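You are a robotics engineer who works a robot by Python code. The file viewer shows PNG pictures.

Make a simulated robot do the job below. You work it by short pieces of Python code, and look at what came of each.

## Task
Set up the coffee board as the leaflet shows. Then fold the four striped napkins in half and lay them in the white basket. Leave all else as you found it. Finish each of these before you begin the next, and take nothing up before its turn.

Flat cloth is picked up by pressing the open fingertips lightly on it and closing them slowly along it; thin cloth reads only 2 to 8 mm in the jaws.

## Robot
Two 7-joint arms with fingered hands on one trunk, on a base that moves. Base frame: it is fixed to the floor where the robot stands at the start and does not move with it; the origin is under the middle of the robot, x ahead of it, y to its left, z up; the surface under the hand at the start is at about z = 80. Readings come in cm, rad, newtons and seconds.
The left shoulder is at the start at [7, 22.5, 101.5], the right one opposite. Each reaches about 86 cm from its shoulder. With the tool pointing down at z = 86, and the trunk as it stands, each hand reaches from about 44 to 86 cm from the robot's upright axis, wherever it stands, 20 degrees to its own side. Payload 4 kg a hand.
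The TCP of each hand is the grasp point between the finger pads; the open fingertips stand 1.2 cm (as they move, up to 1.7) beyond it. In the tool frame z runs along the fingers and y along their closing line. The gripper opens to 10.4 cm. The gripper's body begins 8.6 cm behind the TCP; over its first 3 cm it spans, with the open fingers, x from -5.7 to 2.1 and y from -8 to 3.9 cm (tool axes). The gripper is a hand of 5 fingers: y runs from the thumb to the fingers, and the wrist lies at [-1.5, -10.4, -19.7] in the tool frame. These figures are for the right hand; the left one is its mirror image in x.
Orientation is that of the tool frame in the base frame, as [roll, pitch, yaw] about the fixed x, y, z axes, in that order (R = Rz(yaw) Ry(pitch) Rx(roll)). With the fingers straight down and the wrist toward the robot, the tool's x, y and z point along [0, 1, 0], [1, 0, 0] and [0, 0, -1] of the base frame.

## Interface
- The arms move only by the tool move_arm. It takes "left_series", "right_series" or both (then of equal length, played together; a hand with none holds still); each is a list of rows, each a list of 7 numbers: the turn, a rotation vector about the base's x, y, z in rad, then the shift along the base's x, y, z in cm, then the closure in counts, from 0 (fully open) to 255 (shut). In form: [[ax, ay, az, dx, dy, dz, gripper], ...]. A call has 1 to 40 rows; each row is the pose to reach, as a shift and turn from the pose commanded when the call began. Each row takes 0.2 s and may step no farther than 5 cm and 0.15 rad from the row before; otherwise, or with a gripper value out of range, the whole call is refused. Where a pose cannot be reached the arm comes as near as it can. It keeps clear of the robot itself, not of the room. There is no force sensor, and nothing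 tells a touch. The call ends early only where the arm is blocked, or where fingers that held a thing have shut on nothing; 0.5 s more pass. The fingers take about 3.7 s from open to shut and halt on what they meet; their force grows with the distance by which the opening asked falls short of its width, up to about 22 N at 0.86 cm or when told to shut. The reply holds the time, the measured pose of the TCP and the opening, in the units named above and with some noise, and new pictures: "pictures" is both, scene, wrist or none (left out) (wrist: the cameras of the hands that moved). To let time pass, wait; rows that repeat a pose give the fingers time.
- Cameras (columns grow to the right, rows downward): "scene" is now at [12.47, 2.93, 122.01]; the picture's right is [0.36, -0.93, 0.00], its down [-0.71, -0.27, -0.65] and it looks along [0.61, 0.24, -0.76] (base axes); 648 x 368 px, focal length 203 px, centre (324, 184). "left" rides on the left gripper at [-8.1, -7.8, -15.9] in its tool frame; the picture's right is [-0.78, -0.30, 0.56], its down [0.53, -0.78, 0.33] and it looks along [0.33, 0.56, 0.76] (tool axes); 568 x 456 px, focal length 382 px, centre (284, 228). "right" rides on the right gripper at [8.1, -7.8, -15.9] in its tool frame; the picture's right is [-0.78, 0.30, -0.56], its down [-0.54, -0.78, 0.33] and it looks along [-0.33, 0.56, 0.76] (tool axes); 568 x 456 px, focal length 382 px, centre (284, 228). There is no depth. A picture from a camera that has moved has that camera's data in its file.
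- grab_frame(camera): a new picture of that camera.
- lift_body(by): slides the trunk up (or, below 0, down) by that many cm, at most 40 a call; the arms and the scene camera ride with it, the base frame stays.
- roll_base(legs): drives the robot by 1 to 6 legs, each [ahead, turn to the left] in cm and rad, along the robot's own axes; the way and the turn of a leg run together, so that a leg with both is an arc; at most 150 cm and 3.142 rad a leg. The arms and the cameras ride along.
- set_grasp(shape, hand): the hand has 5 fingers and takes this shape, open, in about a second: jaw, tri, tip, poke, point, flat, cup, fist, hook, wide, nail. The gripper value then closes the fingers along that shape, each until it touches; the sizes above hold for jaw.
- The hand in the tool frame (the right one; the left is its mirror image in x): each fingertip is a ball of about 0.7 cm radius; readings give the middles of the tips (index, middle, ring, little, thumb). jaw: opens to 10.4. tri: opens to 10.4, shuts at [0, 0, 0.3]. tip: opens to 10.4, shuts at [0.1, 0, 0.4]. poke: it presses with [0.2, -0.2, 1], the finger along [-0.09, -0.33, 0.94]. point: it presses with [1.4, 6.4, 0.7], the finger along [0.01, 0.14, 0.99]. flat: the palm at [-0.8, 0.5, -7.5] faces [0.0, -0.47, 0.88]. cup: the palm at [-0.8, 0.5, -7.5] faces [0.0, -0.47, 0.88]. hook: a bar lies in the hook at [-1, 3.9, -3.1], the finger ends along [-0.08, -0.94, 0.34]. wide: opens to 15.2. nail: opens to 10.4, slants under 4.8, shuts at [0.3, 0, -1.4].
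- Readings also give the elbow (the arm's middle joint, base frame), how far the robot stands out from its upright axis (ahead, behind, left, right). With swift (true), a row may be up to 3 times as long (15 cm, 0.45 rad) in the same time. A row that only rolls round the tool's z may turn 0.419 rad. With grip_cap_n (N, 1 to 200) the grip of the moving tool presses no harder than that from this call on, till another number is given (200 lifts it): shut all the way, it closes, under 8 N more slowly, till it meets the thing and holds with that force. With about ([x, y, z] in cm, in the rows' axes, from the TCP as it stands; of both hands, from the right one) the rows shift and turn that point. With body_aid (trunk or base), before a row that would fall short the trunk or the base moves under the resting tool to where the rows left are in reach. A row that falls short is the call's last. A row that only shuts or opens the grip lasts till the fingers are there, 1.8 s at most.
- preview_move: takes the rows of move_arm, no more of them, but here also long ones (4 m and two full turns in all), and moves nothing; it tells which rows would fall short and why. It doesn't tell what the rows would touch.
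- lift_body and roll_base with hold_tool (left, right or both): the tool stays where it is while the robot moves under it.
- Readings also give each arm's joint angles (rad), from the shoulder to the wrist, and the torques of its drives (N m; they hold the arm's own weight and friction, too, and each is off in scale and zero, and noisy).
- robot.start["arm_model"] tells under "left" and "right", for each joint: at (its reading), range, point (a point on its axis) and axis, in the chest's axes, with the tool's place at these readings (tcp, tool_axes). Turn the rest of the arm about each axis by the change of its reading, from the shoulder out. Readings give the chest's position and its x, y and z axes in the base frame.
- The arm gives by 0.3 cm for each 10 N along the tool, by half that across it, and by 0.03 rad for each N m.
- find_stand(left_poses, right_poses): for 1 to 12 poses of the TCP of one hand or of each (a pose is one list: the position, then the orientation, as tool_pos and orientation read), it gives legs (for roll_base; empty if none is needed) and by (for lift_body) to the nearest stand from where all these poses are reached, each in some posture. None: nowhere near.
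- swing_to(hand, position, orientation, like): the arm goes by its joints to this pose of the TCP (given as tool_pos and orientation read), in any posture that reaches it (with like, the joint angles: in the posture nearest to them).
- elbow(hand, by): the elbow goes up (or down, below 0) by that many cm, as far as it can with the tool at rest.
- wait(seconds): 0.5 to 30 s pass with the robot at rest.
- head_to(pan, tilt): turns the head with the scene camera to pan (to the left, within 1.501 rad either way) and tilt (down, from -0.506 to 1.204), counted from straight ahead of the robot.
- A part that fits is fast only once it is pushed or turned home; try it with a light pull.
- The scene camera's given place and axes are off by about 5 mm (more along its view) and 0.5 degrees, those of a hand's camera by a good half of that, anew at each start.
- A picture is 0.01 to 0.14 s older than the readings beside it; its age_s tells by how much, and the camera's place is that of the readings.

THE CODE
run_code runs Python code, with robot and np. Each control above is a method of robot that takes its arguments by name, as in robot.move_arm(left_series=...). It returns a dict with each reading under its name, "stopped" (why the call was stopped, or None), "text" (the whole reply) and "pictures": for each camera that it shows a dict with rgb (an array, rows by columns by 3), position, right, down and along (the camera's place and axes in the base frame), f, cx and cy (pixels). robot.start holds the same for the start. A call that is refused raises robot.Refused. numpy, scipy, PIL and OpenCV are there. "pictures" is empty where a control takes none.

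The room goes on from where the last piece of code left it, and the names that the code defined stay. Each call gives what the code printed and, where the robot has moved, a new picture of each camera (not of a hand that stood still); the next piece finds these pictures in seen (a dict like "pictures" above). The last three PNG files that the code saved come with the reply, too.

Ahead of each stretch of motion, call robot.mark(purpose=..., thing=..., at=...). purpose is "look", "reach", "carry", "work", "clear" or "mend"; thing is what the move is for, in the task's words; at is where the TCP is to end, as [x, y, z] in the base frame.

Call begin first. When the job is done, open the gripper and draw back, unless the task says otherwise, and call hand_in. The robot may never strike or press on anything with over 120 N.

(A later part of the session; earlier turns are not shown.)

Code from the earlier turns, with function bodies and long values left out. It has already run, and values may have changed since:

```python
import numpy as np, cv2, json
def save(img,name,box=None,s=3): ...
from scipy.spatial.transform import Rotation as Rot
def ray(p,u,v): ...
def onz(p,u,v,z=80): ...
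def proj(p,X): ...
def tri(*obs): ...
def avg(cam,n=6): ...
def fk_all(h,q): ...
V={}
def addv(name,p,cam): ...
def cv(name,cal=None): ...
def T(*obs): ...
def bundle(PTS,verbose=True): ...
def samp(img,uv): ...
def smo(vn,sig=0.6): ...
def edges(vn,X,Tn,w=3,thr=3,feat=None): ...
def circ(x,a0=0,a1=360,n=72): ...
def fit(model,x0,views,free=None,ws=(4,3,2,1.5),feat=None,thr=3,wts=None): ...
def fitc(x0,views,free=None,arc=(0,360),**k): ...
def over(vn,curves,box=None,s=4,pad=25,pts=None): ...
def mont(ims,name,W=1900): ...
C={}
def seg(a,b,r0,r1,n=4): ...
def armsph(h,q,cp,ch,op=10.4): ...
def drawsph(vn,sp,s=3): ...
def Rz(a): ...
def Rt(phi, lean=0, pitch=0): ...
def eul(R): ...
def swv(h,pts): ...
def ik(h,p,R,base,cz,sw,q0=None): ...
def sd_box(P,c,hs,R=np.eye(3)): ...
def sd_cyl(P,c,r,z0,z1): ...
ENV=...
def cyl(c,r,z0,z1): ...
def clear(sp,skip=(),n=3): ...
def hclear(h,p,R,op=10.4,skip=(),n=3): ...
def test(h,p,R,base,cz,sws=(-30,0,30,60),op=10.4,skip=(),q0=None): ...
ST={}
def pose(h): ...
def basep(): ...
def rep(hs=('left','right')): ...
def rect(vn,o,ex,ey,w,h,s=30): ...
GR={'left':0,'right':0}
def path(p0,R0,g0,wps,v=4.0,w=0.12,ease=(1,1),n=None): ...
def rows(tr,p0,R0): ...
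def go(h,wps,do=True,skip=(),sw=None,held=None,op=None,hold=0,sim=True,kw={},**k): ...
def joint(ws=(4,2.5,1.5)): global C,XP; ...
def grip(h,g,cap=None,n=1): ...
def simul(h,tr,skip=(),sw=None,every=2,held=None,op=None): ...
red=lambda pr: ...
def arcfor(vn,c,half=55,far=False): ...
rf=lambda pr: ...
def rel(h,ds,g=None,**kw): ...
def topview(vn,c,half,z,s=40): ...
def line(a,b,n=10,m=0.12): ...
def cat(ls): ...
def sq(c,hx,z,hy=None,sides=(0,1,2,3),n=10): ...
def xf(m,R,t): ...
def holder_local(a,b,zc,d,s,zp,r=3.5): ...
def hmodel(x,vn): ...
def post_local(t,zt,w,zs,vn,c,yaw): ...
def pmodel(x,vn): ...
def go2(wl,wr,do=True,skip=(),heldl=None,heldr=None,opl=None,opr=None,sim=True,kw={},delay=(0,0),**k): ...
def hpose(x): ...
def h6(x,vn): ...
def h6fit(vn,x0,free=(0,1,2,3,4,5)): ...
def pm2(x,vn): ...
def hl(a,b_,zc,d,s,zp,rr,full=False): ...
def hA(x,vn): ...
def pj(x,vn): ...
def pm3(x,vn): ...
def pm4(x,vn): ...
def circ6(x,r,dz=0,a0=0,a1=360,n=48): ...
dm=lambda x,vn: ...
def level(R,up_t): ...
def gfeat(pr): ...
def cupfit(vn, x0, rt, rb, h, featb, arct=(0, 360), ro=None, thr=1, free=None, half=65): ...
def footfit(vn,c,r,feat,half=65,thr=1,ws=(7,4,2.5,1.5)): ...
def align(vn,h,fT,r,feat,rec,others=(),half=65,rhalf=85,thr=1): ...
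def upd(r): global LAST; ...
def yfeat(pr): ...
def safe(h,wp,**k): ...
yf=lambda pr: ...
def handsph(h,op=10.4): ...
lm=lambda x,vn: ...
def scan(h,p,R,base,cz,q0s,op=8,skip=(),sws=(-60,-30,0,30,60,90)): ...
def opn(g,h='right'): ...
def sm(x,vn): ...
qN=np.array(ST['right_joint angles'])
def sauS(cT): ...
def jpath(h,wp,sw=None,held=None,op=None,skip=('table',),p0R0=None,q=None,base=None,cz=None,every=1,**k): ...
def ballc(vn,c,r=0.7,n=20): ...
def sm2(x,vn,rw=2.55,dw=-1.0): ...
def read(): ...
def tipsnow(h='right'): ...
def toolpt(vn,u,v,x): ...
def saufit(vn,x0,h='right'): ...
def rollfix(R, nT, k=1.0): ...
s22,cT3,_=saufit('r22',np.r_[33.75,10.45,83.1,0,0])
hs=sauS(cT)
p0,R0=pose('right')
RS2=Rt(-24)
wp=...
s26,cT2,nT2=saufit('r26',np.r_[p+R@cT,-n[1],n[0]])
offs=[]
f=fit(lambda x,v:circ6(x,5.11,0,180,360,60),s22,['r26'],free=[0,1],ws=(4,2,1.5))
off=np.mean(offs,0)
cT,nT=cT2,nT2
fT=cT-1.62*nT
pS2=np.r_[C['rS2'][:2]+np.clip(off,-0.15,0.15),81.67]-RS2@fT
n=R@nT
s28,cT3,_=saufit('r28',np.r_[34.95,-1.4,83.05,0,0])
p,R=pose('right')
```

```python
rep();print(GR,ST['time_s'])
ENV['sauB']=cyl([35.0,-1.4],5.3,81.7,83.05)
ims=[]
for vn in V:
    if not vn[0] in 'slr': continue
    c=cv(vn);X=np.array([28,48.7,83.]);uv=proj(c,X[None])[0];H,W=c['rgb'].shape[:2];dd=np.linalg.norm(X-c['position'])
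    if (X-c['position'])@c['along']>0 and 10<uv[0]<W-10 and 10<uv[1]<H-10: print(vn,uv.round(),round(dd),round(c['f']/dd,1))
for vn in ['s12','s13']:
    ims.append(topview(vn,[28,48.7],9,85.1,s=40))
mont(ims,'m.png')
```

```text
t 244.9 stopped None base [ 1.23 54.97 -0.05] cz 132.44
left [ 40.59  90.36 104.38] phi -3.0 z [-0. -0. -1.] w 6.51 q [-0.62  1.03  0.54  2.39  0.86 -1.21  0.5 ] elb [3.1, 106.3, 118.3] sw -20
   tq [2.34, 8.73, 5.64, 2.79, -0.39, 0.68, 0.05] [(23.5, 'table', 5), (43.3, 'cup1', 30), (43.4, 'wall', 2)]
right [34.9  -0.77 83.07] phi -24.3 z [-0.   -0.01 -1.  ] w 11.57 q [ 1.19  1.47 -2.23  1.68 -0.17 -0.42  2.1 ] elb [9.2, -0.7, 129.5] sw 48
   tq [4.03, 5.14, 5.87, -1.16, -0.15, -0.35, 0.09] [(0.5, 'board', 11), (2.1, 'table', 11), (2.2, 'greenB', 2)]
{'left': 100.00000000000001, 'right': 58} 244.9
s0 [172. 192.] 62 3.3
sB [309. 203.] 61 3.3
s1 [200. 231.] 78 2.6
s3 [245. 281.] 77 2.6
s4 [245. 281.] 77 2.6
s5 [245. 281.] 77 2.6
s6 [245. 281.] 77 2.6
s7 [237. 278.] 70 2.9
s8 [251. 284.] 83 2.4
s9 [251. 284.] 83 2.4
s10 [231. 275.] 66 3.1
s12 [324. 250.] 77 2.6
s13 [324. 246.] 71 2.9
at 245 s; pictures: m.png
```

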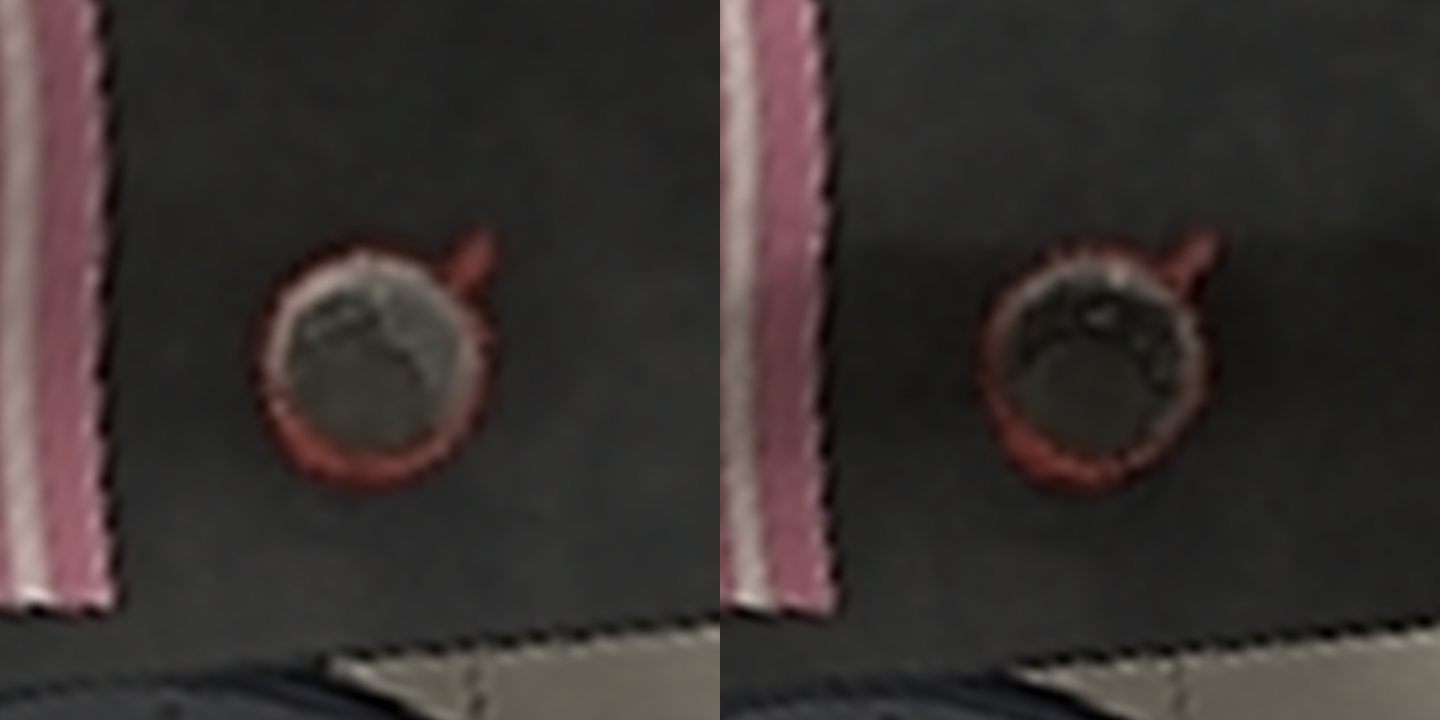

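```python
b,cz=basep();qc=np.array(ST['right_joint angles'])
Q0=[qN,qc,np.array([-0.2,1,-0.2,1.4,1.8,-1,-1.5]),np.array([0.5,0.3,-1.5,2.0,0.8,-1,0.5]),np.array([0.5,0.3,-1.5,2.0,-1,1,0.5])]
ST['right_shape']='tri'
for phi in [60,75,90]:
    print('pick',phi);scan('right',[28.05,48.4,83.5],Rt(phi),b,cz,Q0,op=8.5,skip=('cup1',),sws=(-30,0,30,60))
    print('place',phi-132);scan('right',[35,-1.4,85.5],Rt(phi-132),b,cz,Q0,op=8,skip=('sauB',),sws=(-30,0,30,60))
p0,R0=pose('right')
for phi in [75]:
    wp=[(p0+[0,0,3],R0,None),([37,-1,92],Rt(-20),None),([48,4,93.5],Rt(-8),None),([56,18,93],Rt(10),None),([53,38,93],Rt(35),None),([40,48,93],Rt(60),None),([28.5,48.4,90],Rt(phi),None),([28.05,48.4,83.5],Rt(phi),None)]
    jpath('right',wp,op=8.5,v=4,w=0.12,every=2,sw=30,skip=('table','board'))
    go('right',wp,do=False,sim=False)
ST['right_shape']='wide'
```

```text
pick 60
   sw-30 [ 0.32  0.78 -1.34  2.13  0.3  -0.81  0.3 ] (8.2, 'holder', 46)
   sw0 [ 0.93  0.73 -2.05  2.13  0.04 -0.73  0.97] (6.8, 'holder', 54)
   sw30 [ 1.32  0.43 -2.55  2.13 -0.24 -0.77  1.66] (6.5, 'holder', 53)
place -72
   sw-30 [-0.34  0.73  0.17  1.79  0.11 -1.31  1.33] (2.2, 'sauA', 30)
   sw0 [-0.33  1.12 -0.18  1.79  0.3  -1.23  1.76] (2.2, 'sauA', 30)
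   sw30 [ 0.71  1.41 -1.55  1.79  0.44 -1.07  2.19] (2.2, 'sauA', 30)
pick 75
   sw-30 [ 0.3   0.77 -1.24  2.08  0.64 -0.81 -0.19] (5.5, 'holder', 46)
   sw0 [ 0.91  0.76 -1.95  2.08  0.39 -0.57  0.45] (5.3, 'holder', 52)
   sw30 [ 1.34  0.48 -2.5   2.08 -0.16 -0.52  1.36] (4.7, 'holder', 52)
place -57
   sw-30 [-0.42  0.69  0.27  1.8   0.19 -1.13  1.03] (2.7, 'sauA', 30)
   sw0 [-0.5   1.08 -0.01  1.8   0.28 -1.03  1.5 ] (2.7, 'sauA', 30)
   sw30 [ 0.14  1.45 -0.97  1.8   0.31 -0.9   1.99] (2.7, 'sauA', 30)
pick 90
   sw-30 [ 0.34  0.73 -1.2   2.02  0.92 -0.89 -0.6 ] (3.1, 'holder', 46)
   sw0 [ 0.92  0.74 -1.9   2.02  0.84 -0.53 -0.15] (3.0, 'holder', 52)
   sw30 [ 1.36  0.49 -2.46  2.02  0.13 -0.29  0.89] (2.7, 'holder', 52)
place -42
   sw-30 [-0.46  0.66  0.36  1.79  0.36 -0.97  0.67] (3.5, 'sauA', 30)
   sw0 [-0.6   1.05  0.12  1.79  0.35 -0.82  1.18] (3.5, 'sauA', 30)
   sw30 [-0.46  1.44 -0.36  1.79  0.24 -0.69  1.76] (3.5, 'sauA', 30)
0 [34.9 -0.8 84.6] -24 [-0.67  1.39 -0.15  1.73  0.23 -0.44  1.46] 0.0 [(0.5, 'sauB', 11), (2.7, 'greenB', 2)]
2 [36.6 -1.  91.7] -21 [-1.13  1.34  0.53  1.84  0.67 -0.51  0.94] 0.02 [(2.9, 'greenB', 5), (7.6, 'sauB', 11)]
4 [43.7  1.4 93.3] -13 [-1.07  1.65  0.39  1.75  0.75 -0.39  1.05] 0.0 [(3.0, 'greenB', 11), (8.1, 'yellowB', 5)]
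6 [50.   5.9 93.5] -5 [-1.13  2.02  0.28  1.66  0.5  -0.22  1.54] 0.06 [(5.1, 'yellowB', 30), (5.2, 'greenB', 30)]
8 [54.4 12.2 93.2] 3 [-1.13  2.45  0.04  1.64 -0.62 -0.23  2.97] 0.89 [(5.1, 'yellowB', 30), (7.0, 'holder', 26)]
10 [56.  19.7 93. ] 12 [-1.13  2.55  0.12  1.7  -0.51 -0.23  2.81] 2.03 [(5.3, 'holder', 27), (6.8, 'dripB', 28)]
12 [55.3 27.5 93. ] 21 [-1.13  2.55  0.25  1.81 -0.22 -0.23  2.39] 3.26 [(4.9, 'holder', 28), (5.3, 'dripB', 28)]
14 [53.8 35.1 93. ] 30 [-1.13  2.55  0.36  1.91 -0.04 -0.24  2.1 ] 5.26 [(4.0, 'holder', 28), (6.1, 'dripB', 28)]
16 [50.4 42.  93. ] 42 [-1.13  2.55  0.44  2.02 -0.02 -0.22  1.93] 7.13 [(4.3, 'holder', 28), (5.1, 'post', 28)]
18 [44.3 46.7 93. ] 53 [-1.13  2.55  0.47  2.15 -0.06 -0.23  1.83] 8.07 [(2.8, 'holder', 28), (3.7, 'post', 28)]
20 [36.7 48.2 92.8] 65 [-1.13  2.55  0.43  2.29 -0.21 -0.24  1.81] 8.05 [(4.2, 'holder', 28), (5.0, 'post', 28)]
22 [29.2 48.4 90.8] 74 [-1.13  2.55  0.34  2.4  -0.45 -0.25  1.86] 9.63 [(7.1, 'holder', 27), (7.6, 'post', 42)]
24 [28.1 48.4 84.6] 75 [-1.13  2.55  0.25  2.38 -0.73 -0.24  2.07] 14.78 [(5.2, 'holder', 23), (5.7, 'post', 42)]
25 [28.  48.4 83.5] 75 [-1.13  2.55  0.24  2.37 -0.76 -0.24  2.1 ] 15.69 [(4.9, 'holder', 41), (5.4, 'post', 42)]
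every row is in reach
at 245 s; pictures: scene
```

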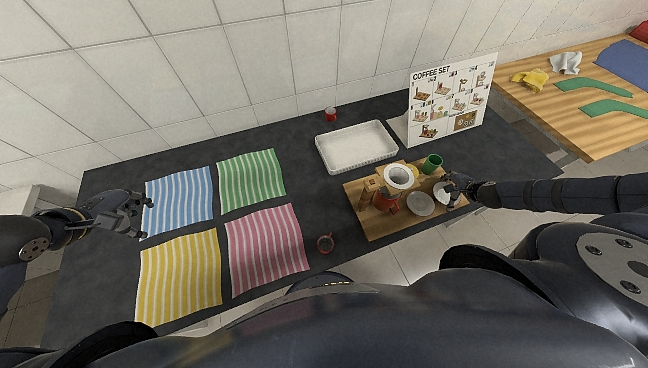

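```python
p0,R0=pose('right');d=R0[:,1]*[1,1,0]
robot.mark(purpose='clear',thing='second saucer',at=list(map(float,p0+[0,0,3])))
go('right',[(p0+0.2*d+[0,0,0.6],R0,None),(p0+0.2*d+[0,0,3],R0,None)],v=1.6,ease=(1,0),sim=False)
Rc=Rt(75);pc1=np.array([28.05,48.4,83.5])
robot.mark(purpose='reach',thing='first red cup',at=list(map(float,pc1)))
wp=[([35.3,-1,90],R0,None),([39,-0.5,93.5],Rt(-19),None),([49,5,94.5],Rt(-8),None),([56,19,95],Rt(10),None),([53,39,95],Rt(35),None),([40,49,94.5],Rt(60),None),(pc1+[0,0,7],Rc,None)]
safe('right',wp,sim=False,ease=(0,1))
upd(robot.set_grasp(shape='tri',hand='right'));GR['right']=0
addv('r29',avg('right',5),'right')
f=fit(lambda x,v:circ(x,0,360,60),[28.05,48.4,85.08,2.61],['r29'],free=[0,1],ws=(10,6,3,2));print(f)
mont([over('r29',[circ(f[0],n=48)[0]],s=6,pad=60),topview('r29',f[0][:2],7,84.2,s=50)],'m.png')
```

```text
NOTE ["right joints allow a turn about the tool's z of: [2.443, -5.76]"]
off [0.03 0.05 0.03] [-0.05 -0.1   0.  ]
t 245.9 stopped None base [ 1.18 54.99 -0.05] cz 132.44
right [35.11 -0.8  86.1 ] phi -24.3 z [ 0.   -0.01 -1.  ] w 11.59 q [ 1.26  1.56 -2.21  1.76  0.04 -0.42  1.84] elb [6.7, -0.9, 130.7] sw 42
   tq [3.37, 4.05, 6.44, -1.72, -0.15, -0.21, 0.1] [(2.1, 'greenB', 2), (2.1, 'sauB', 11), (3.5, 'board', 11)]
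NOTE ["right joints allow a turn about the tool's z of: [2.269, -0.524]"]
off [-0.13 -0.03 -0.04] [-0.28  0.19  0.07]
t 251.0 stopped None base [ 1.23 54.99 -0.05] cz 132.45
right [27.92 48.37 90.46] phi 75.1 z [-0. -0. -1.] w 11.59 q [ 1.11  0.79 -2.01  2.29  0.48 -0.68  0.52] elb [27.4, 8.8, 120.9] sw 3
   tq [8.1, 1.94, 6.21, 4.43, -0.01, 0.39, 0.13] [(5.1, 'cup1', 11), (8.0, 'holder', 44), (8.7, 'post', 45)]
(array([27.84, 48.18, 85.08,  2.61]), 0.38, 40)
at 252 s; pictures: scene, right, m.png
```

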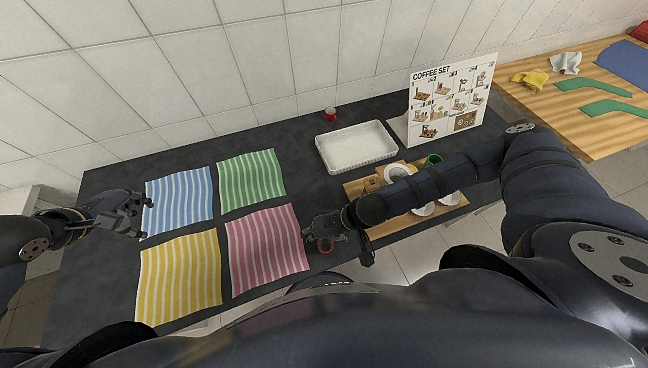

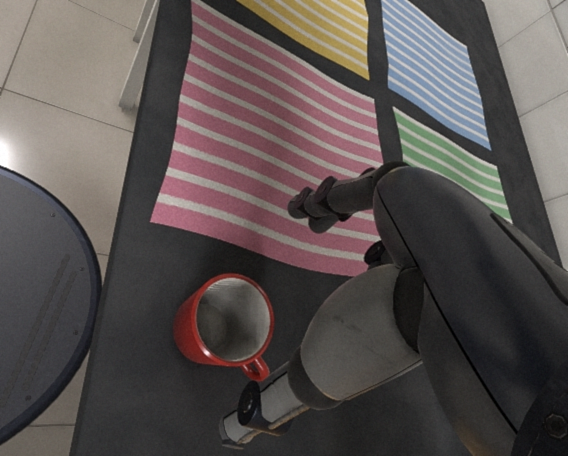

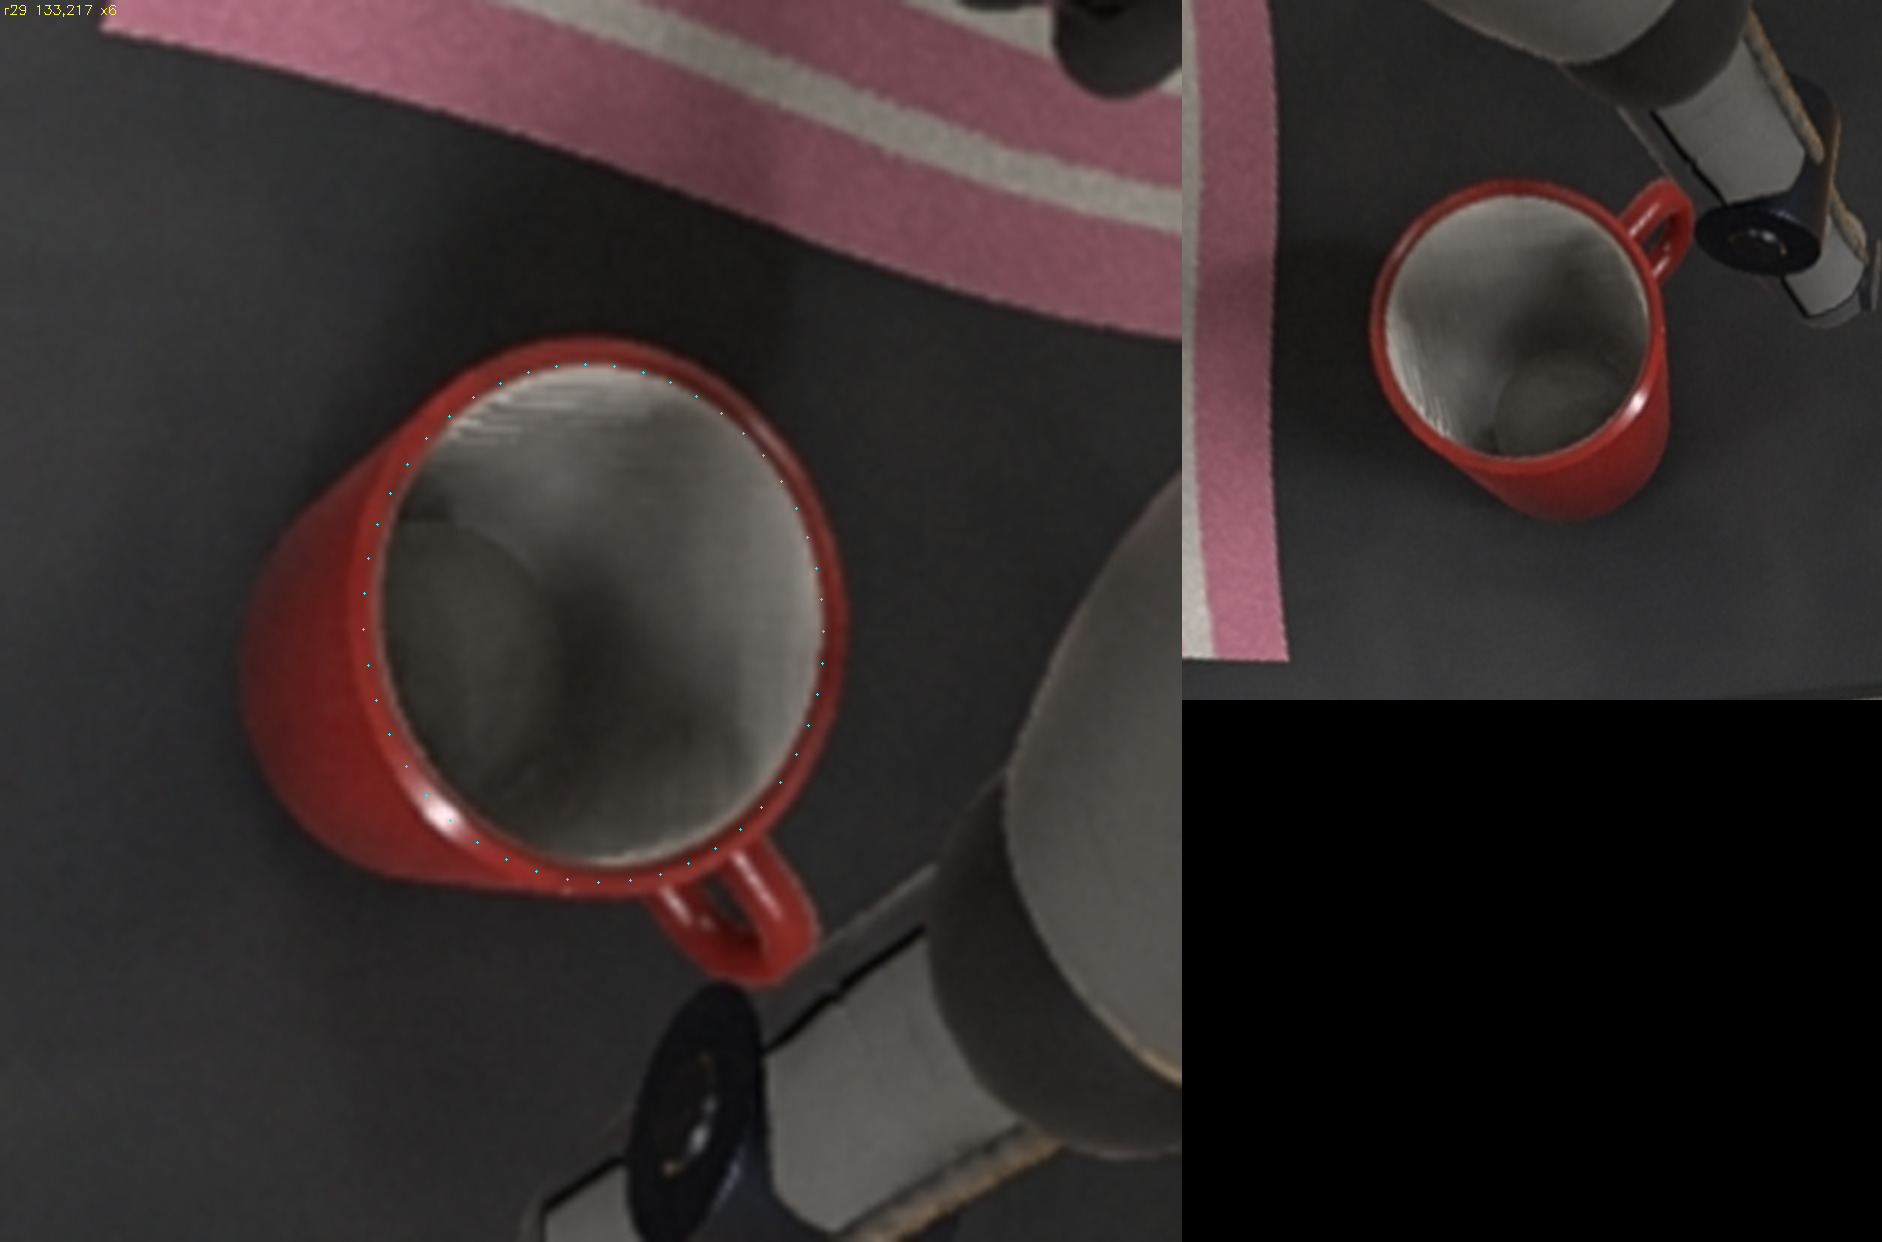

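```python
red=lambda pr:pr[...,0]-pr[...,1]
grn=lambda pr:pr[...,1]
f1=fit(lambda x,v:circ(x,0,360,60),[27.95,48.27,85.08,2.5],['r29'],free=[0,1,3],ws=(3,2,1.5),feat=grn);print(f1)
f2=fit(lambda x,v:circ(x,*arcfor(v,f1[0],90,True),60),np.r_[f1[0][:3],2.8],['r29'],free=[3],ws=(3,2,1.5),feat=red);print(f2)
f3=fit(lambda x,v:circ(x,*arcfor(v,f1[0],60),40),np.r_[f1[0][:2],80.1,2.35],['r29'],free=[3],ws=(5,3,2,1.5),feat=red);print(f3)
mont([over('r29',[circ(f1[0],n=48)[0],circ(f2[0],n=48)[0],circ(f3[0],n=48)[0]],s=7,pad=20)],'m.png')
```

```text
(array([27.88, 48.27, 85.08,  2.53]), 0.08, 54)
(array([27.88, 48.27, 85.08,  2.85]), 0.13, 61)
(array([27.88, 48.27, 80.1 ,  2.24]), 0.3, 34)
at 252 s; pictures: m.png
```

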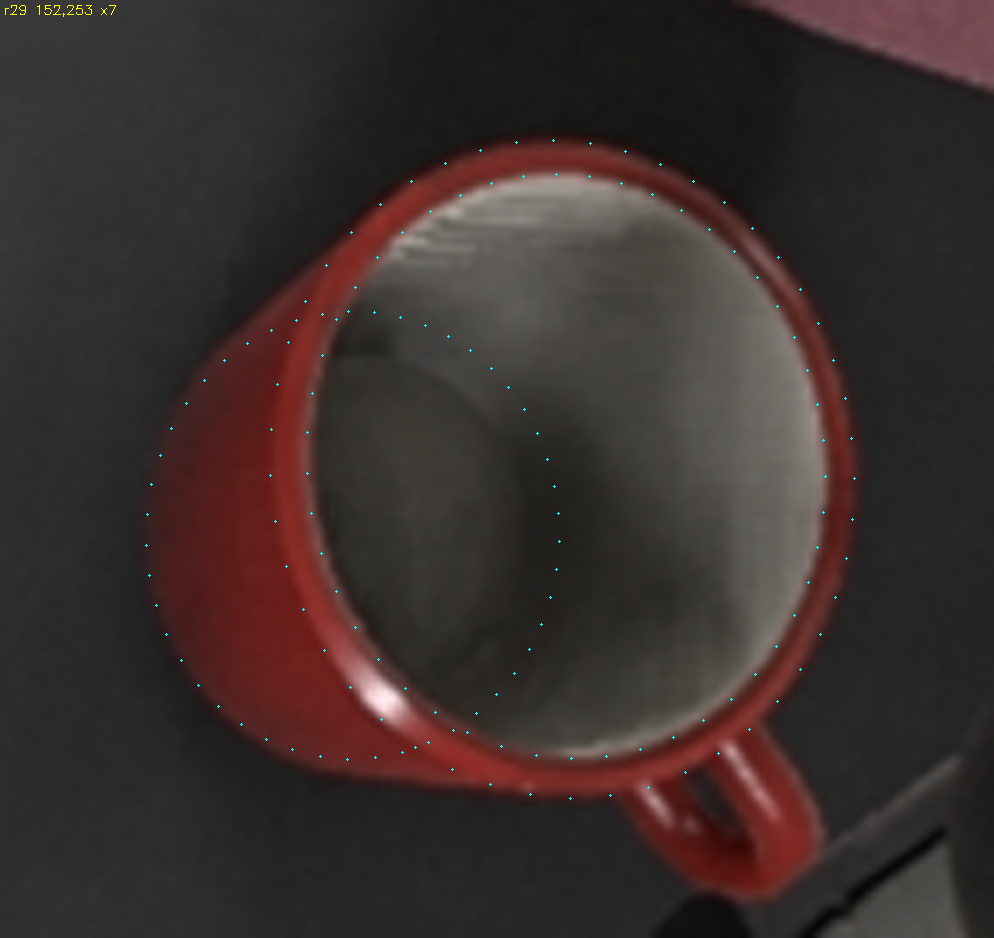

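```python
cc=np.array([27.89,48.26,85.05]);pc1=cc-Rc@np.array([-0.1,0,0]);pc1[2]=83.6
safe('right',[(pc1+[0,0,3],Rc,50),(pc1,Rc,62)],v=1.8,sim=False)
grip('right',255,7)
def cupm(x,vn,rt=2.53,h=5.0): return circ6(x,rt,h,0,360,60)
def cupnow(vn,x0,h='right'):
    addv(vn,avg(h,4),h);p,R=pose(h)
    x,cs=cupfit(vn,x0,2.53,2.3,5.0,red,thr=1,half=55)
    n=Rot.from_rotvec([x[3],x[4],0]).apply([0,0,1.]);print('fT',R.T@(x[:3]-p),'nT',np.degrees(R.T@n)[:2])
    mont([over(vn,cs,s=6,pad=50)],'m.png');return x,R.T@(x[:3]-p),R.T@n
x30,fT,nT=cupnow('r30',np.r_[cc[:2],80.05,0,0])
```

```text
NOTE ["right joints allow a turn about the tool's z of: [2.618, -0.524]"]
off [ 0.03  0.01 -0.03] [0.12 0.09 0.01]
t 253.6 stopped None base [ 1.24 54.99 -0.05] cz 132.54
right [27.82 48.3  83.57] phi 75.0 z [-0.  0. -1.] w 8.03 q [ 0.96  0.74 -2.02  2.09  0.34 -0.55  0.53] elb [26.2, 10.0, 117.2] sw 3
   tq [7.87, 2.42, 5.91, 5.22, 0.04, 0.41, 0.11] [(0.6, 'cup1', 5), (2.6, 'table', 11), (5.4, 'holder', 52)]
NOTE ["right joints allow a turn about the tool's z of: [2.618, -0.524]"]
grip 255 w 4.37 [[0.88, 2.67, 0.39], [-0.91, 2.68, 0.39], [-2.52, -0.69, -6.0], [-3.62, -0.71, -6.54], [0.1, -3.19, 0.33]] [27.82, 48.28, 83.59] t 256.3 None
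r30 foot [27.95 48.31 79.93] tilt [-0.07  1.  ] res 0.26 64
fT [-0.12  0.05  3.66] nT [-0.83  0.41]
at 256 s; pictures: scene, right, m.png
```

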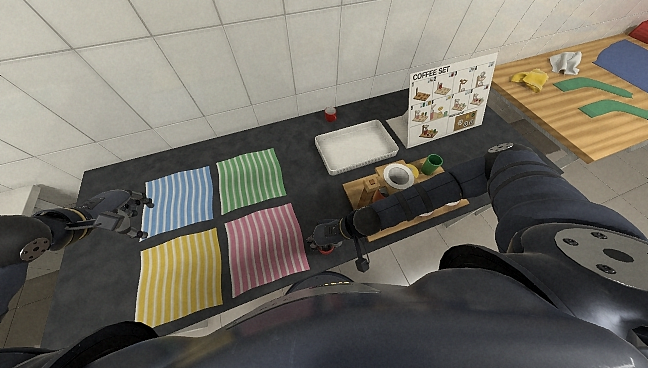

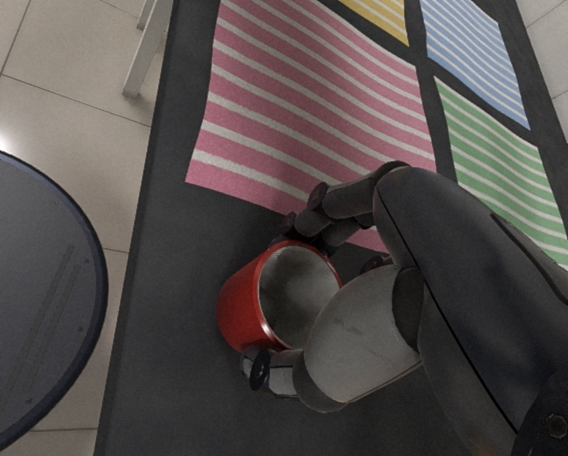

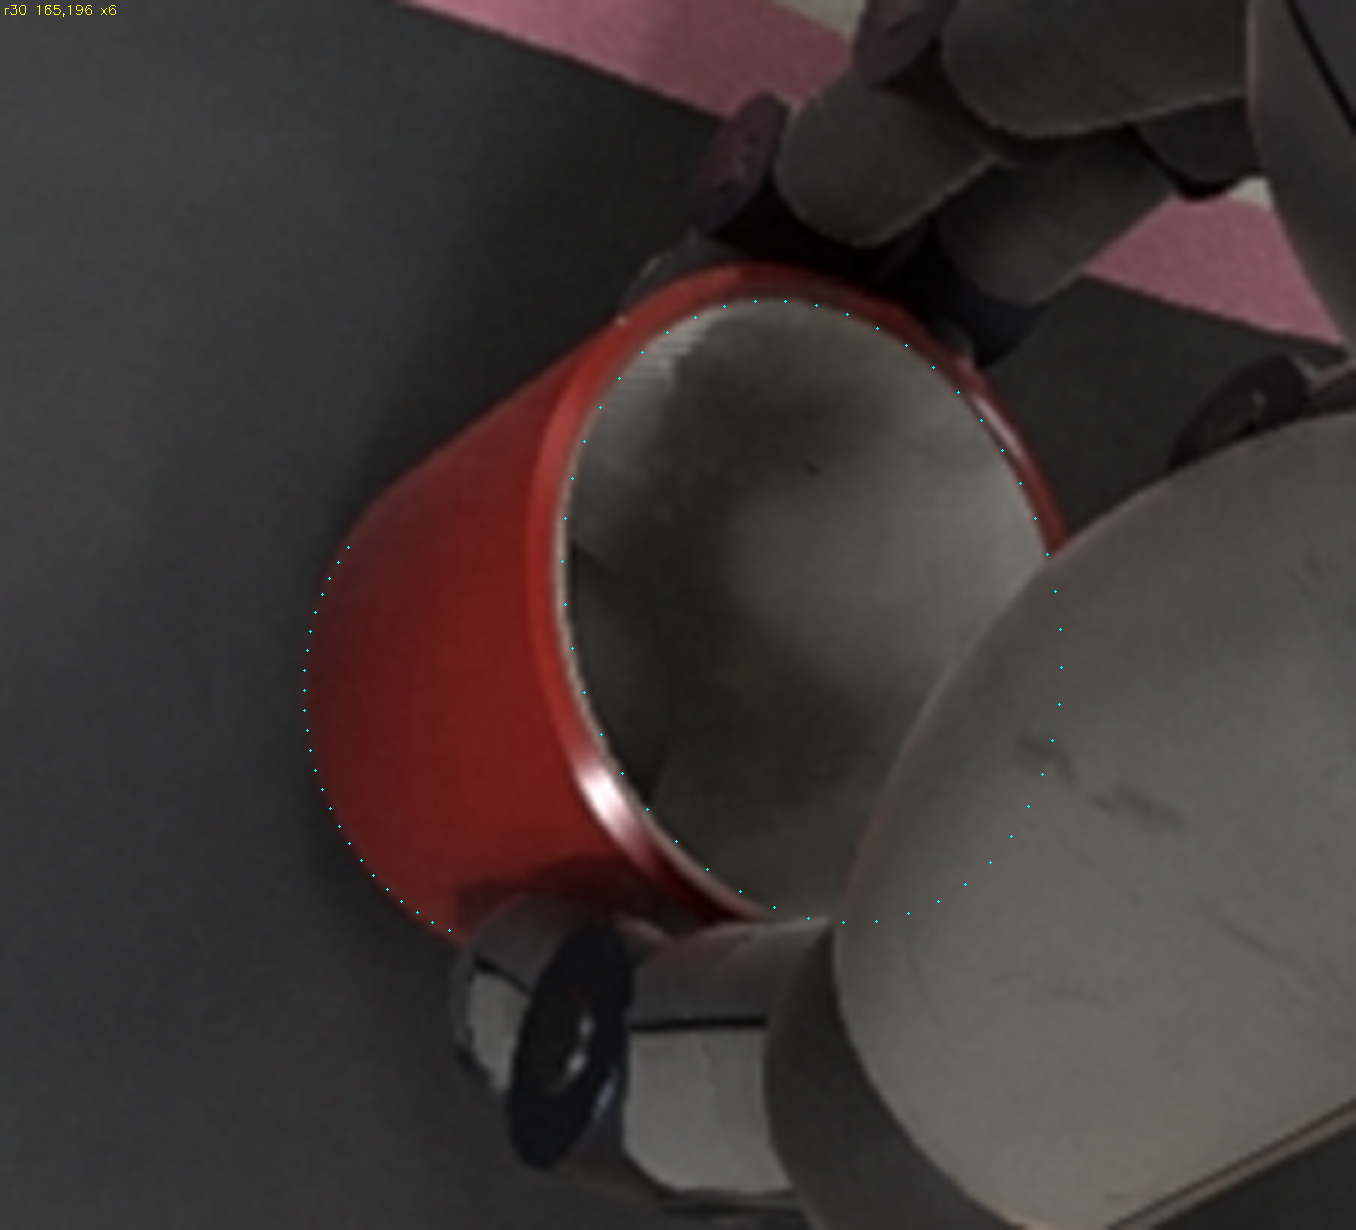

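```python
ENV.pop('cup1');p0,R0=pose('right')
def cupS(fT,hd):
    a=np.linspace(0,2*np.pi,8,endpoint=False)
    return np.r_[np.c_[fT[0]+1.8*np.cos(a),fT[1]+1.8*np.sin(a),np.full(8,fT[2]-0.5),np.full(8,0.5)],[[fT[0],fT[1],fT[2]-3,2.9]],[np.r_[fT+[0,0,-3]+3.8*hd,0.8]]]
hd=R0.T@np.array([np.cos(np.radians(-42.5)),np.sin(np.radians(-42.5)),0]);hc=cupS(fT,hd)
RC2=Rt(-57.3);pC2=np.array([35.0,-1.4,81.85])-RC2@fT;print(pC2,np.degrees(np.arctan2(*(RC2@hd)[[1,0]])))
wp=[(p0+[0,0,4],R0,None),([31,49,91.5],Rt(70),None),([41,49,94.5],Rt(52),None),([53,39,95.5],Rt(24),None),([57,20,96],Rt(-6),None),([49,5,96],Rt(-31),None),([38,-1,95],Rt(-51),None),(pC2+[0,0,5],RC2,None),(pC2+[0,0,2.2],RC2,None)]
jpath('right',wp,held=hc,op=5.5,v=3.6,w=0.11,every=3,sw=0)
pv=robot.preview_move(right_series=rows(path(p0,R0,255,wp,v=3.6,w=0.11),p0,R0));print(pv['text'])
if 'every row is in reach' in pv['text']:
    robot.mark(purpose='carry',thing='first red cup',at=list(map(float,pC2)))
    go('right',wp,v=3.6,w=0.11,sim=False)
    p,R=pose('right');n=R@nT
    x31,fT2,nT2=cupnow('r31',np.r_[p+R@fT,-n[1],n[0]])
```

```text
[35.08 -1.29 85.51] -174.81171861221992
0 [27.8 48.3 85. ] 75 [ 0.93  0.78 -1.95  2.13  0.41 -0.6   0.44] 0.0 [(5.9, 'holder', 46), (6.5, 'post', 52)]
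3 [33.  49.  92.5] 67 [ 1.11  0.78 -1.87  2.24  0.57 -0.74  0.56] 0.0 [(7.2, 'holder', 44), (7.8, 'post', 44)]
6 [42.7 48.8 94.7] 49 [ 1.2   0.71 -1.78  2.08  0.64 -0.82  0.78] 0.0 [(7.9, 'holder', 44), (8.4, 'post', 44)]
9 [50.8 42.6 95.3] 31 [ 1.19  0.78 -1.67  1.93  0.7  -0.84  0.84] 0.0 [(7.6, 'holder', 44), (7.8, 'basket', 73)]
12 [54.9 33.4 95.7] 14 [ 1.14  0.9  -1.56  1.84  0.7  -0.88  0.93] 0.0 [(7.8, 'holder', 26), (7.9, 'basket', 73)]
15 [56.9 23.1 96. ] -1 [ 1.06  1.02 -1.42  1.75  0.72 -0.89  0.96] 0.0 [(8.1, 'basket', 70), (8.1, 'holder', 26)]
18 [55. 13. 96.] -17 [ 0.88  1.16 -1.21  1.72  0.7  -0.93  1.04] 0.0 [(6.8, 'yellowB', 74), (7.0, 'holder', 26)]
21 [48.7  4.7 96. ] -32 [ 0.34  1.3  -0.66  1.8   0.64 -0.99  1.15] 0.0 [(3.3, 'greenB', 73), (5.3, 'yellowB', 76)]
24 [39.7 -0.6 95.3] -48 [-0.53  1.26  0.18  1.93  0.54 -1.09  1.31] 0.0 [(3.5, 'greenB', 70), (8.6, 'sauB', 73)]
27 [35.1 -1.3 88.7] -57 [-0.57  1.12  0.1   1.88  0.34 -1.08  1.48] 0.0 [(2.0, 'sauB', 69), (3.5, 'board', 69)]
28 [35.1 -1.3 87.7] -57 [-0.54  1.11  0.06  1.86  0.32 -1.07  1.49] 0.0 [(1.0, 'sauB', 69), (2.5, 'board', 69)]
every row is in reach
right fingertips at the last pose, as now bent (base frame): [[37.3, -3.1, 87.3], [35.8, -4.0, 87.3], [32.6, -2.0, 93.7], [31.7, -2.6, 94.3], [33.4, 1.5, 87.4]]
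NOTE ["right joints allow a turn about the tool's z of: [1.92, -0.873]"]
off [ 0.01 -0.06 -0.04] [-0.02 -0.01  0.3 ]
t 262.5 stopped None base [ 1.23 54.97 -0.05] cz 132.51
right [35.09 -1.35 87.67] phi -57.0 z [ 0. -0. -1.] w 4.37 q [ 0.88  1.51 -1.73  1.85  0.35 -0.9   2.03] elb [8.0, -0.8, 129.9] sw 34
   tq [4.34, 8.35, 7.03, -0.47, -0.39, -0.23, 0.07] [(3.5, 'sauB', 11), (5.1, 'board', 11), (5.2, 'sauA', 30)]
r31 foot [35.14 -1.48 83.97] tilt [ 0.81 -1.33] res 0.17 62
fT [-0.03  0.13  3.7 ] nT [-1.55 -0.02]
at 263 s; pictures: scene, right, m.png
```

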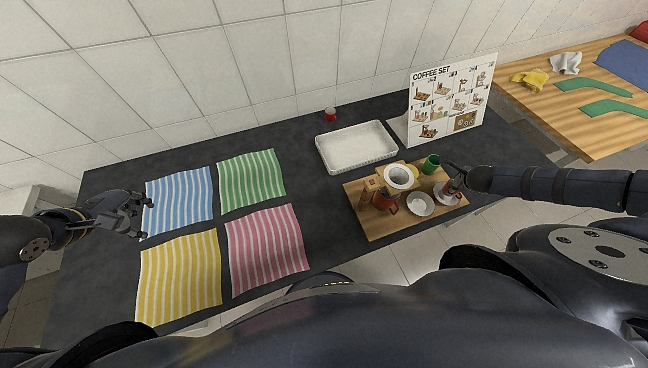

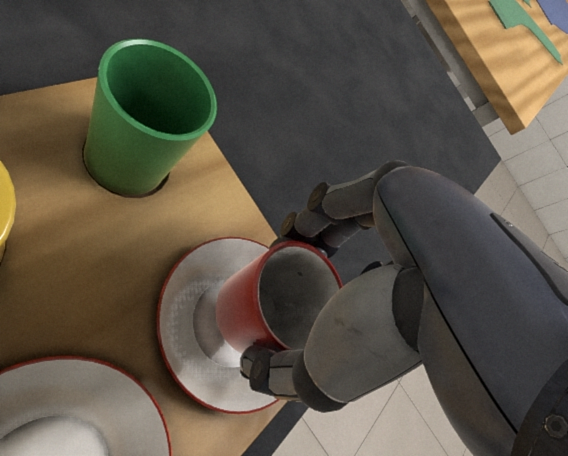

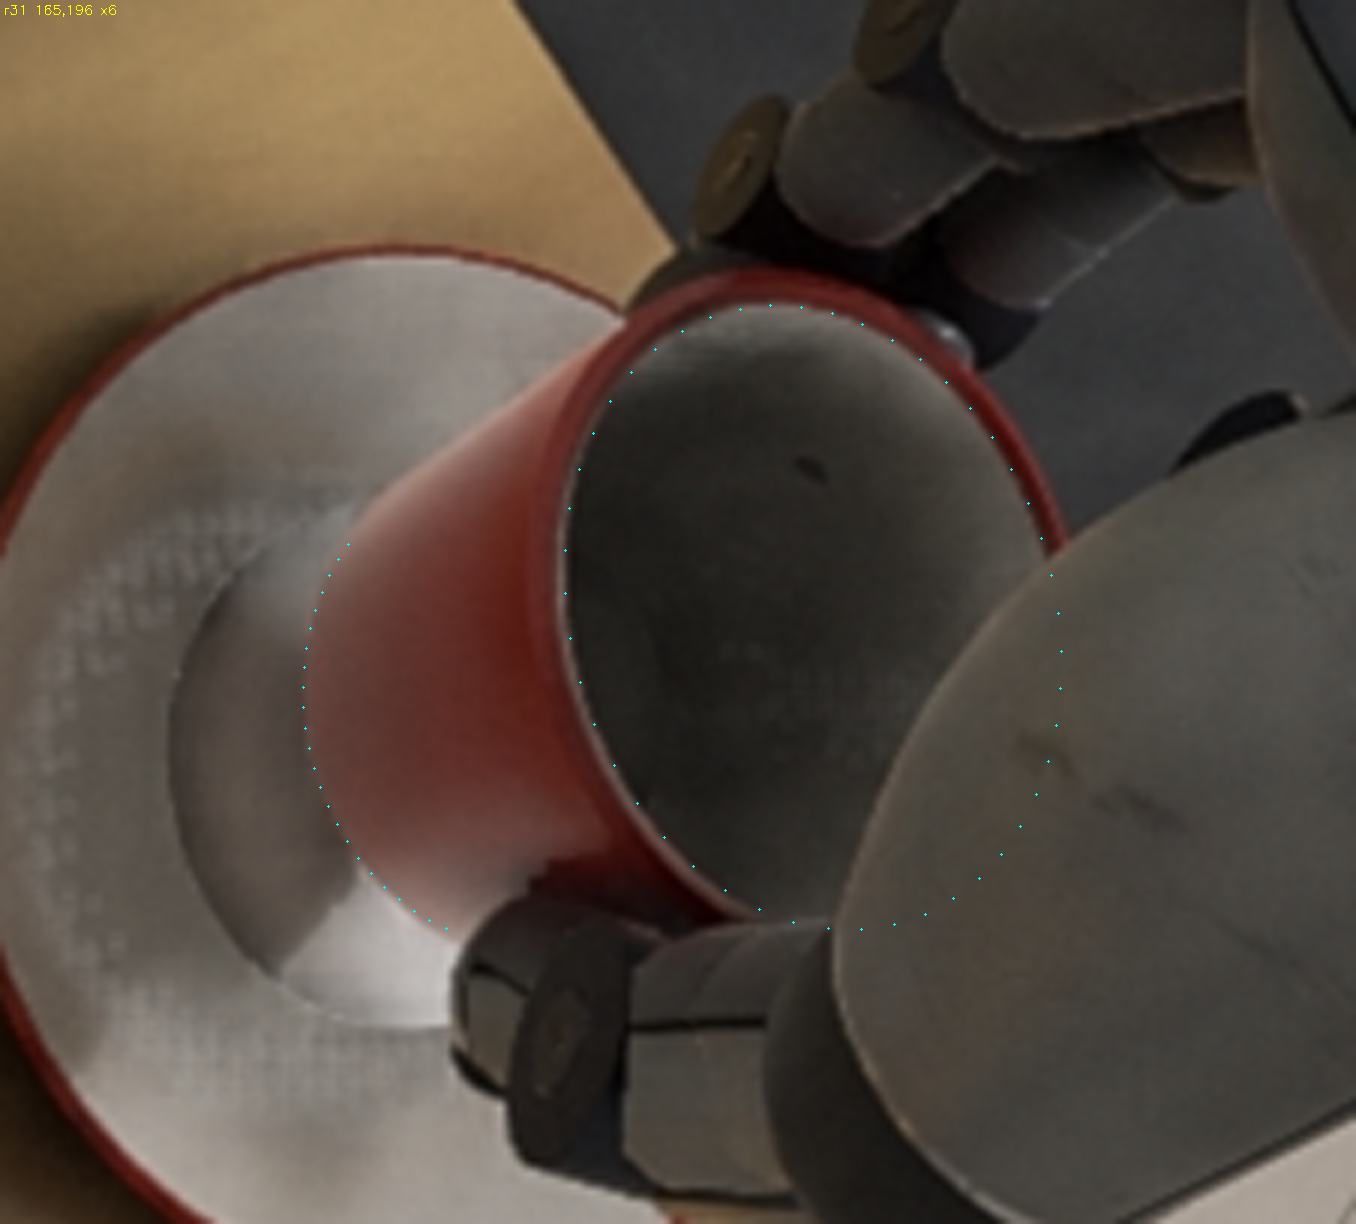

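```python
def saum(x,vn):
    a=np.degrees(np.arctan2(*(cv(vn)['position']-x[:3])[[1,0]]));return circ6(x,5.11,0,a-130,a+20,48)
f=fit(lambda x,v:circ6(x,5.11,0,-20,140,60),np.r_[35.0,-1.4,82.95,0,0],['r31'],free=[0,1,2],ws=(5,3,1.5),feat=grn);print(f)
f=fit(lambda x,v:circ6(x,5.11,0,-20,140,60),np.r_[35.0,-1.4,82.95,0,0],['r31'],free=[0,1],ws=(5,3,1.5),feat=grn);print(f)
fT=np.array([-0.03,0.04,3.54]);pC2=np.r_[f[0][:2],81.78]-RC2@fT;print(pC2)
go('right',[(pC2+[0,0,0.8],RC2,None),(pC2,RC2,None)],v=0.7,sim=False)
p,R=pose('right')
x32,fT2,nT2=cupnow('r32',np.r_[p+R@fT,0,0])
```

```text
(array([34.93, -1.47, 82.86,  0.  ,  0.  ]), 0.07, 63)
(array([34.93, -1.44, 82.95,  0.  ,  0.  ]), 0.11, 62)
[34.94 -1.39 85.32]
NOTE ["right joints allow a turn about the tool's z of: [1.92, -0.873]"]
off [0.   0.04 0.05] [ 0.02  0.15 -0.21]
t 263.9 stopped None base [ 1.25 54.95 -0.05] cz 132.51
right [34.94 -1.35 85.37] phi -57.5 z [-0.  0. -1.] w 4.37 q [ 0.84  1.46 -1.74  1.8   0.31 -0.88  2.1 ] elb [9.1, -0.6, 128.6] sw 36
   tq [4.55, 8.9, 6.57, -0.75, -0.4, -0.28, 0.17] [(1.2, 'sauB', 11), (2.7, 'board', 11), (3.7, 'sauA', 30)]
r32 foot [35.01 -1.43 81.7 ] tilt [ 1.15 -1.54] res 0.15 54
fT [0.02 0.11 3.67] nT [-2.03  0.06]
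at 264 s; pictures: scene, right, m.png
```

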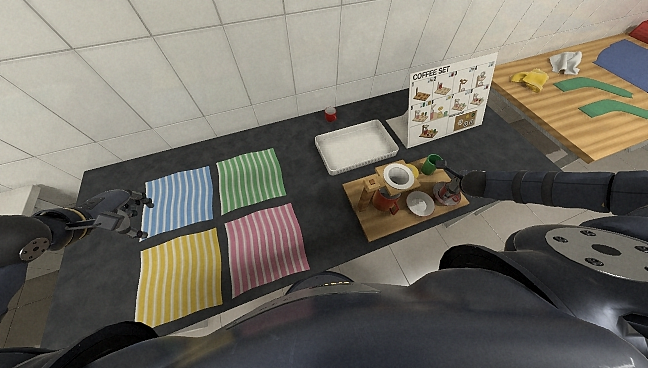

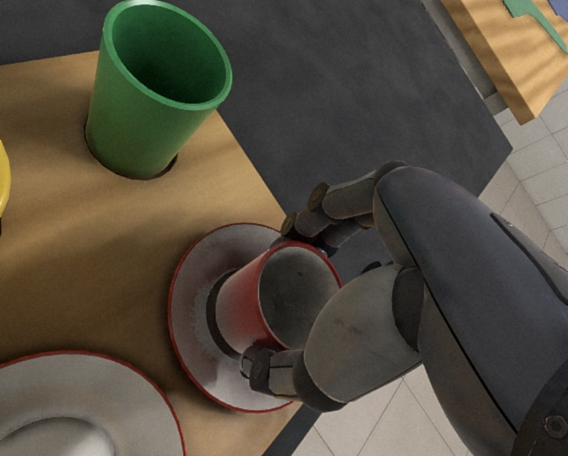

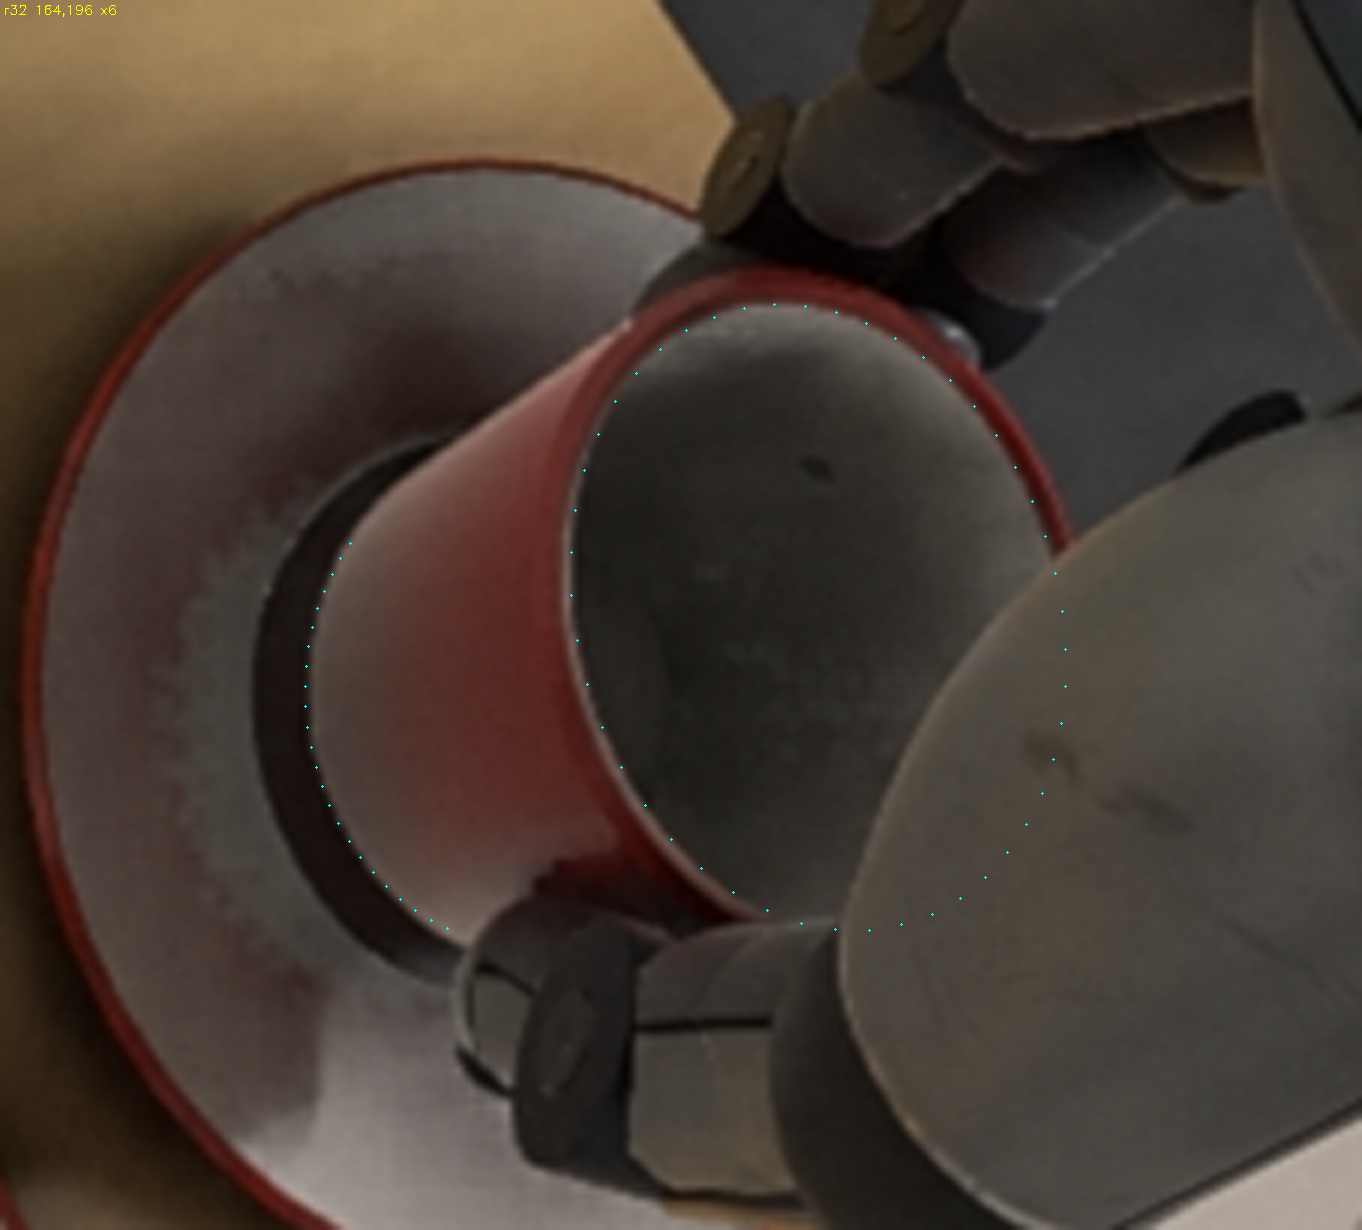

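```python
rel('right',[(0,0,-0.12),(0,0,-0.22)])
p,R=pose('right');x33,_,_=cupnow('r33',np.r_[p+R@fT,0,0])
robot.mark(purpose='clear',thing='first red cup',at=list(map(float,p+[0,0,8])))
grip('right',70)
x34,_,_=cupnow('r34',x33)
```

```text
NOTE ["right joints allow a turn about the tool's z of: [1.92, -0.873]"]
t 264.6 stopped None base [ 1.23 55.   -0.05] cz 132.52
right [34.99 -1.34 85.26] phi -57.5 z [ 0. -0. -1.] w 4.37 q [ 0.84  1.46 -1.74  1.8   0.3  -0.88  2.1 ] elb [9.2, -0.6, 128.5] sw 36
   tq [3.59, 8.63, 6.05, -1.26, -0.22, -0.29, 0.1] [(1.1, 'sauB', 11), (2.7, 'board', 11), (3.7, 'sauA', 30)]
r33 foot [34.93 -1.44 81.65] tilt [0.06 0.48] res 0.21 56
fT [-0.11  0.04  3.61] nT [0.37 0.33]
NOTE ["right joints allow a turn about the tool's z of: [1.92, -0.873]"]
grip 70 w 7.59 [[0.85, 4.38, 0.43], [-0.96, 4.37, 0.42], [-2.53, -0.56, -5.73], [-3.71, -0.83, -6.24], [-0.03, -4.58, 0.28]] [34.96, -1.36, 85.12] t 266.1 None
r34 foot [34.95 -1.47 81.64] tilt [-0.33  0.07] res 0.18 52
fT [-0.07  0.09  3.48] nT [ 0.23 -0.33]
at 266 s; pictures: scene, right, m.png
```

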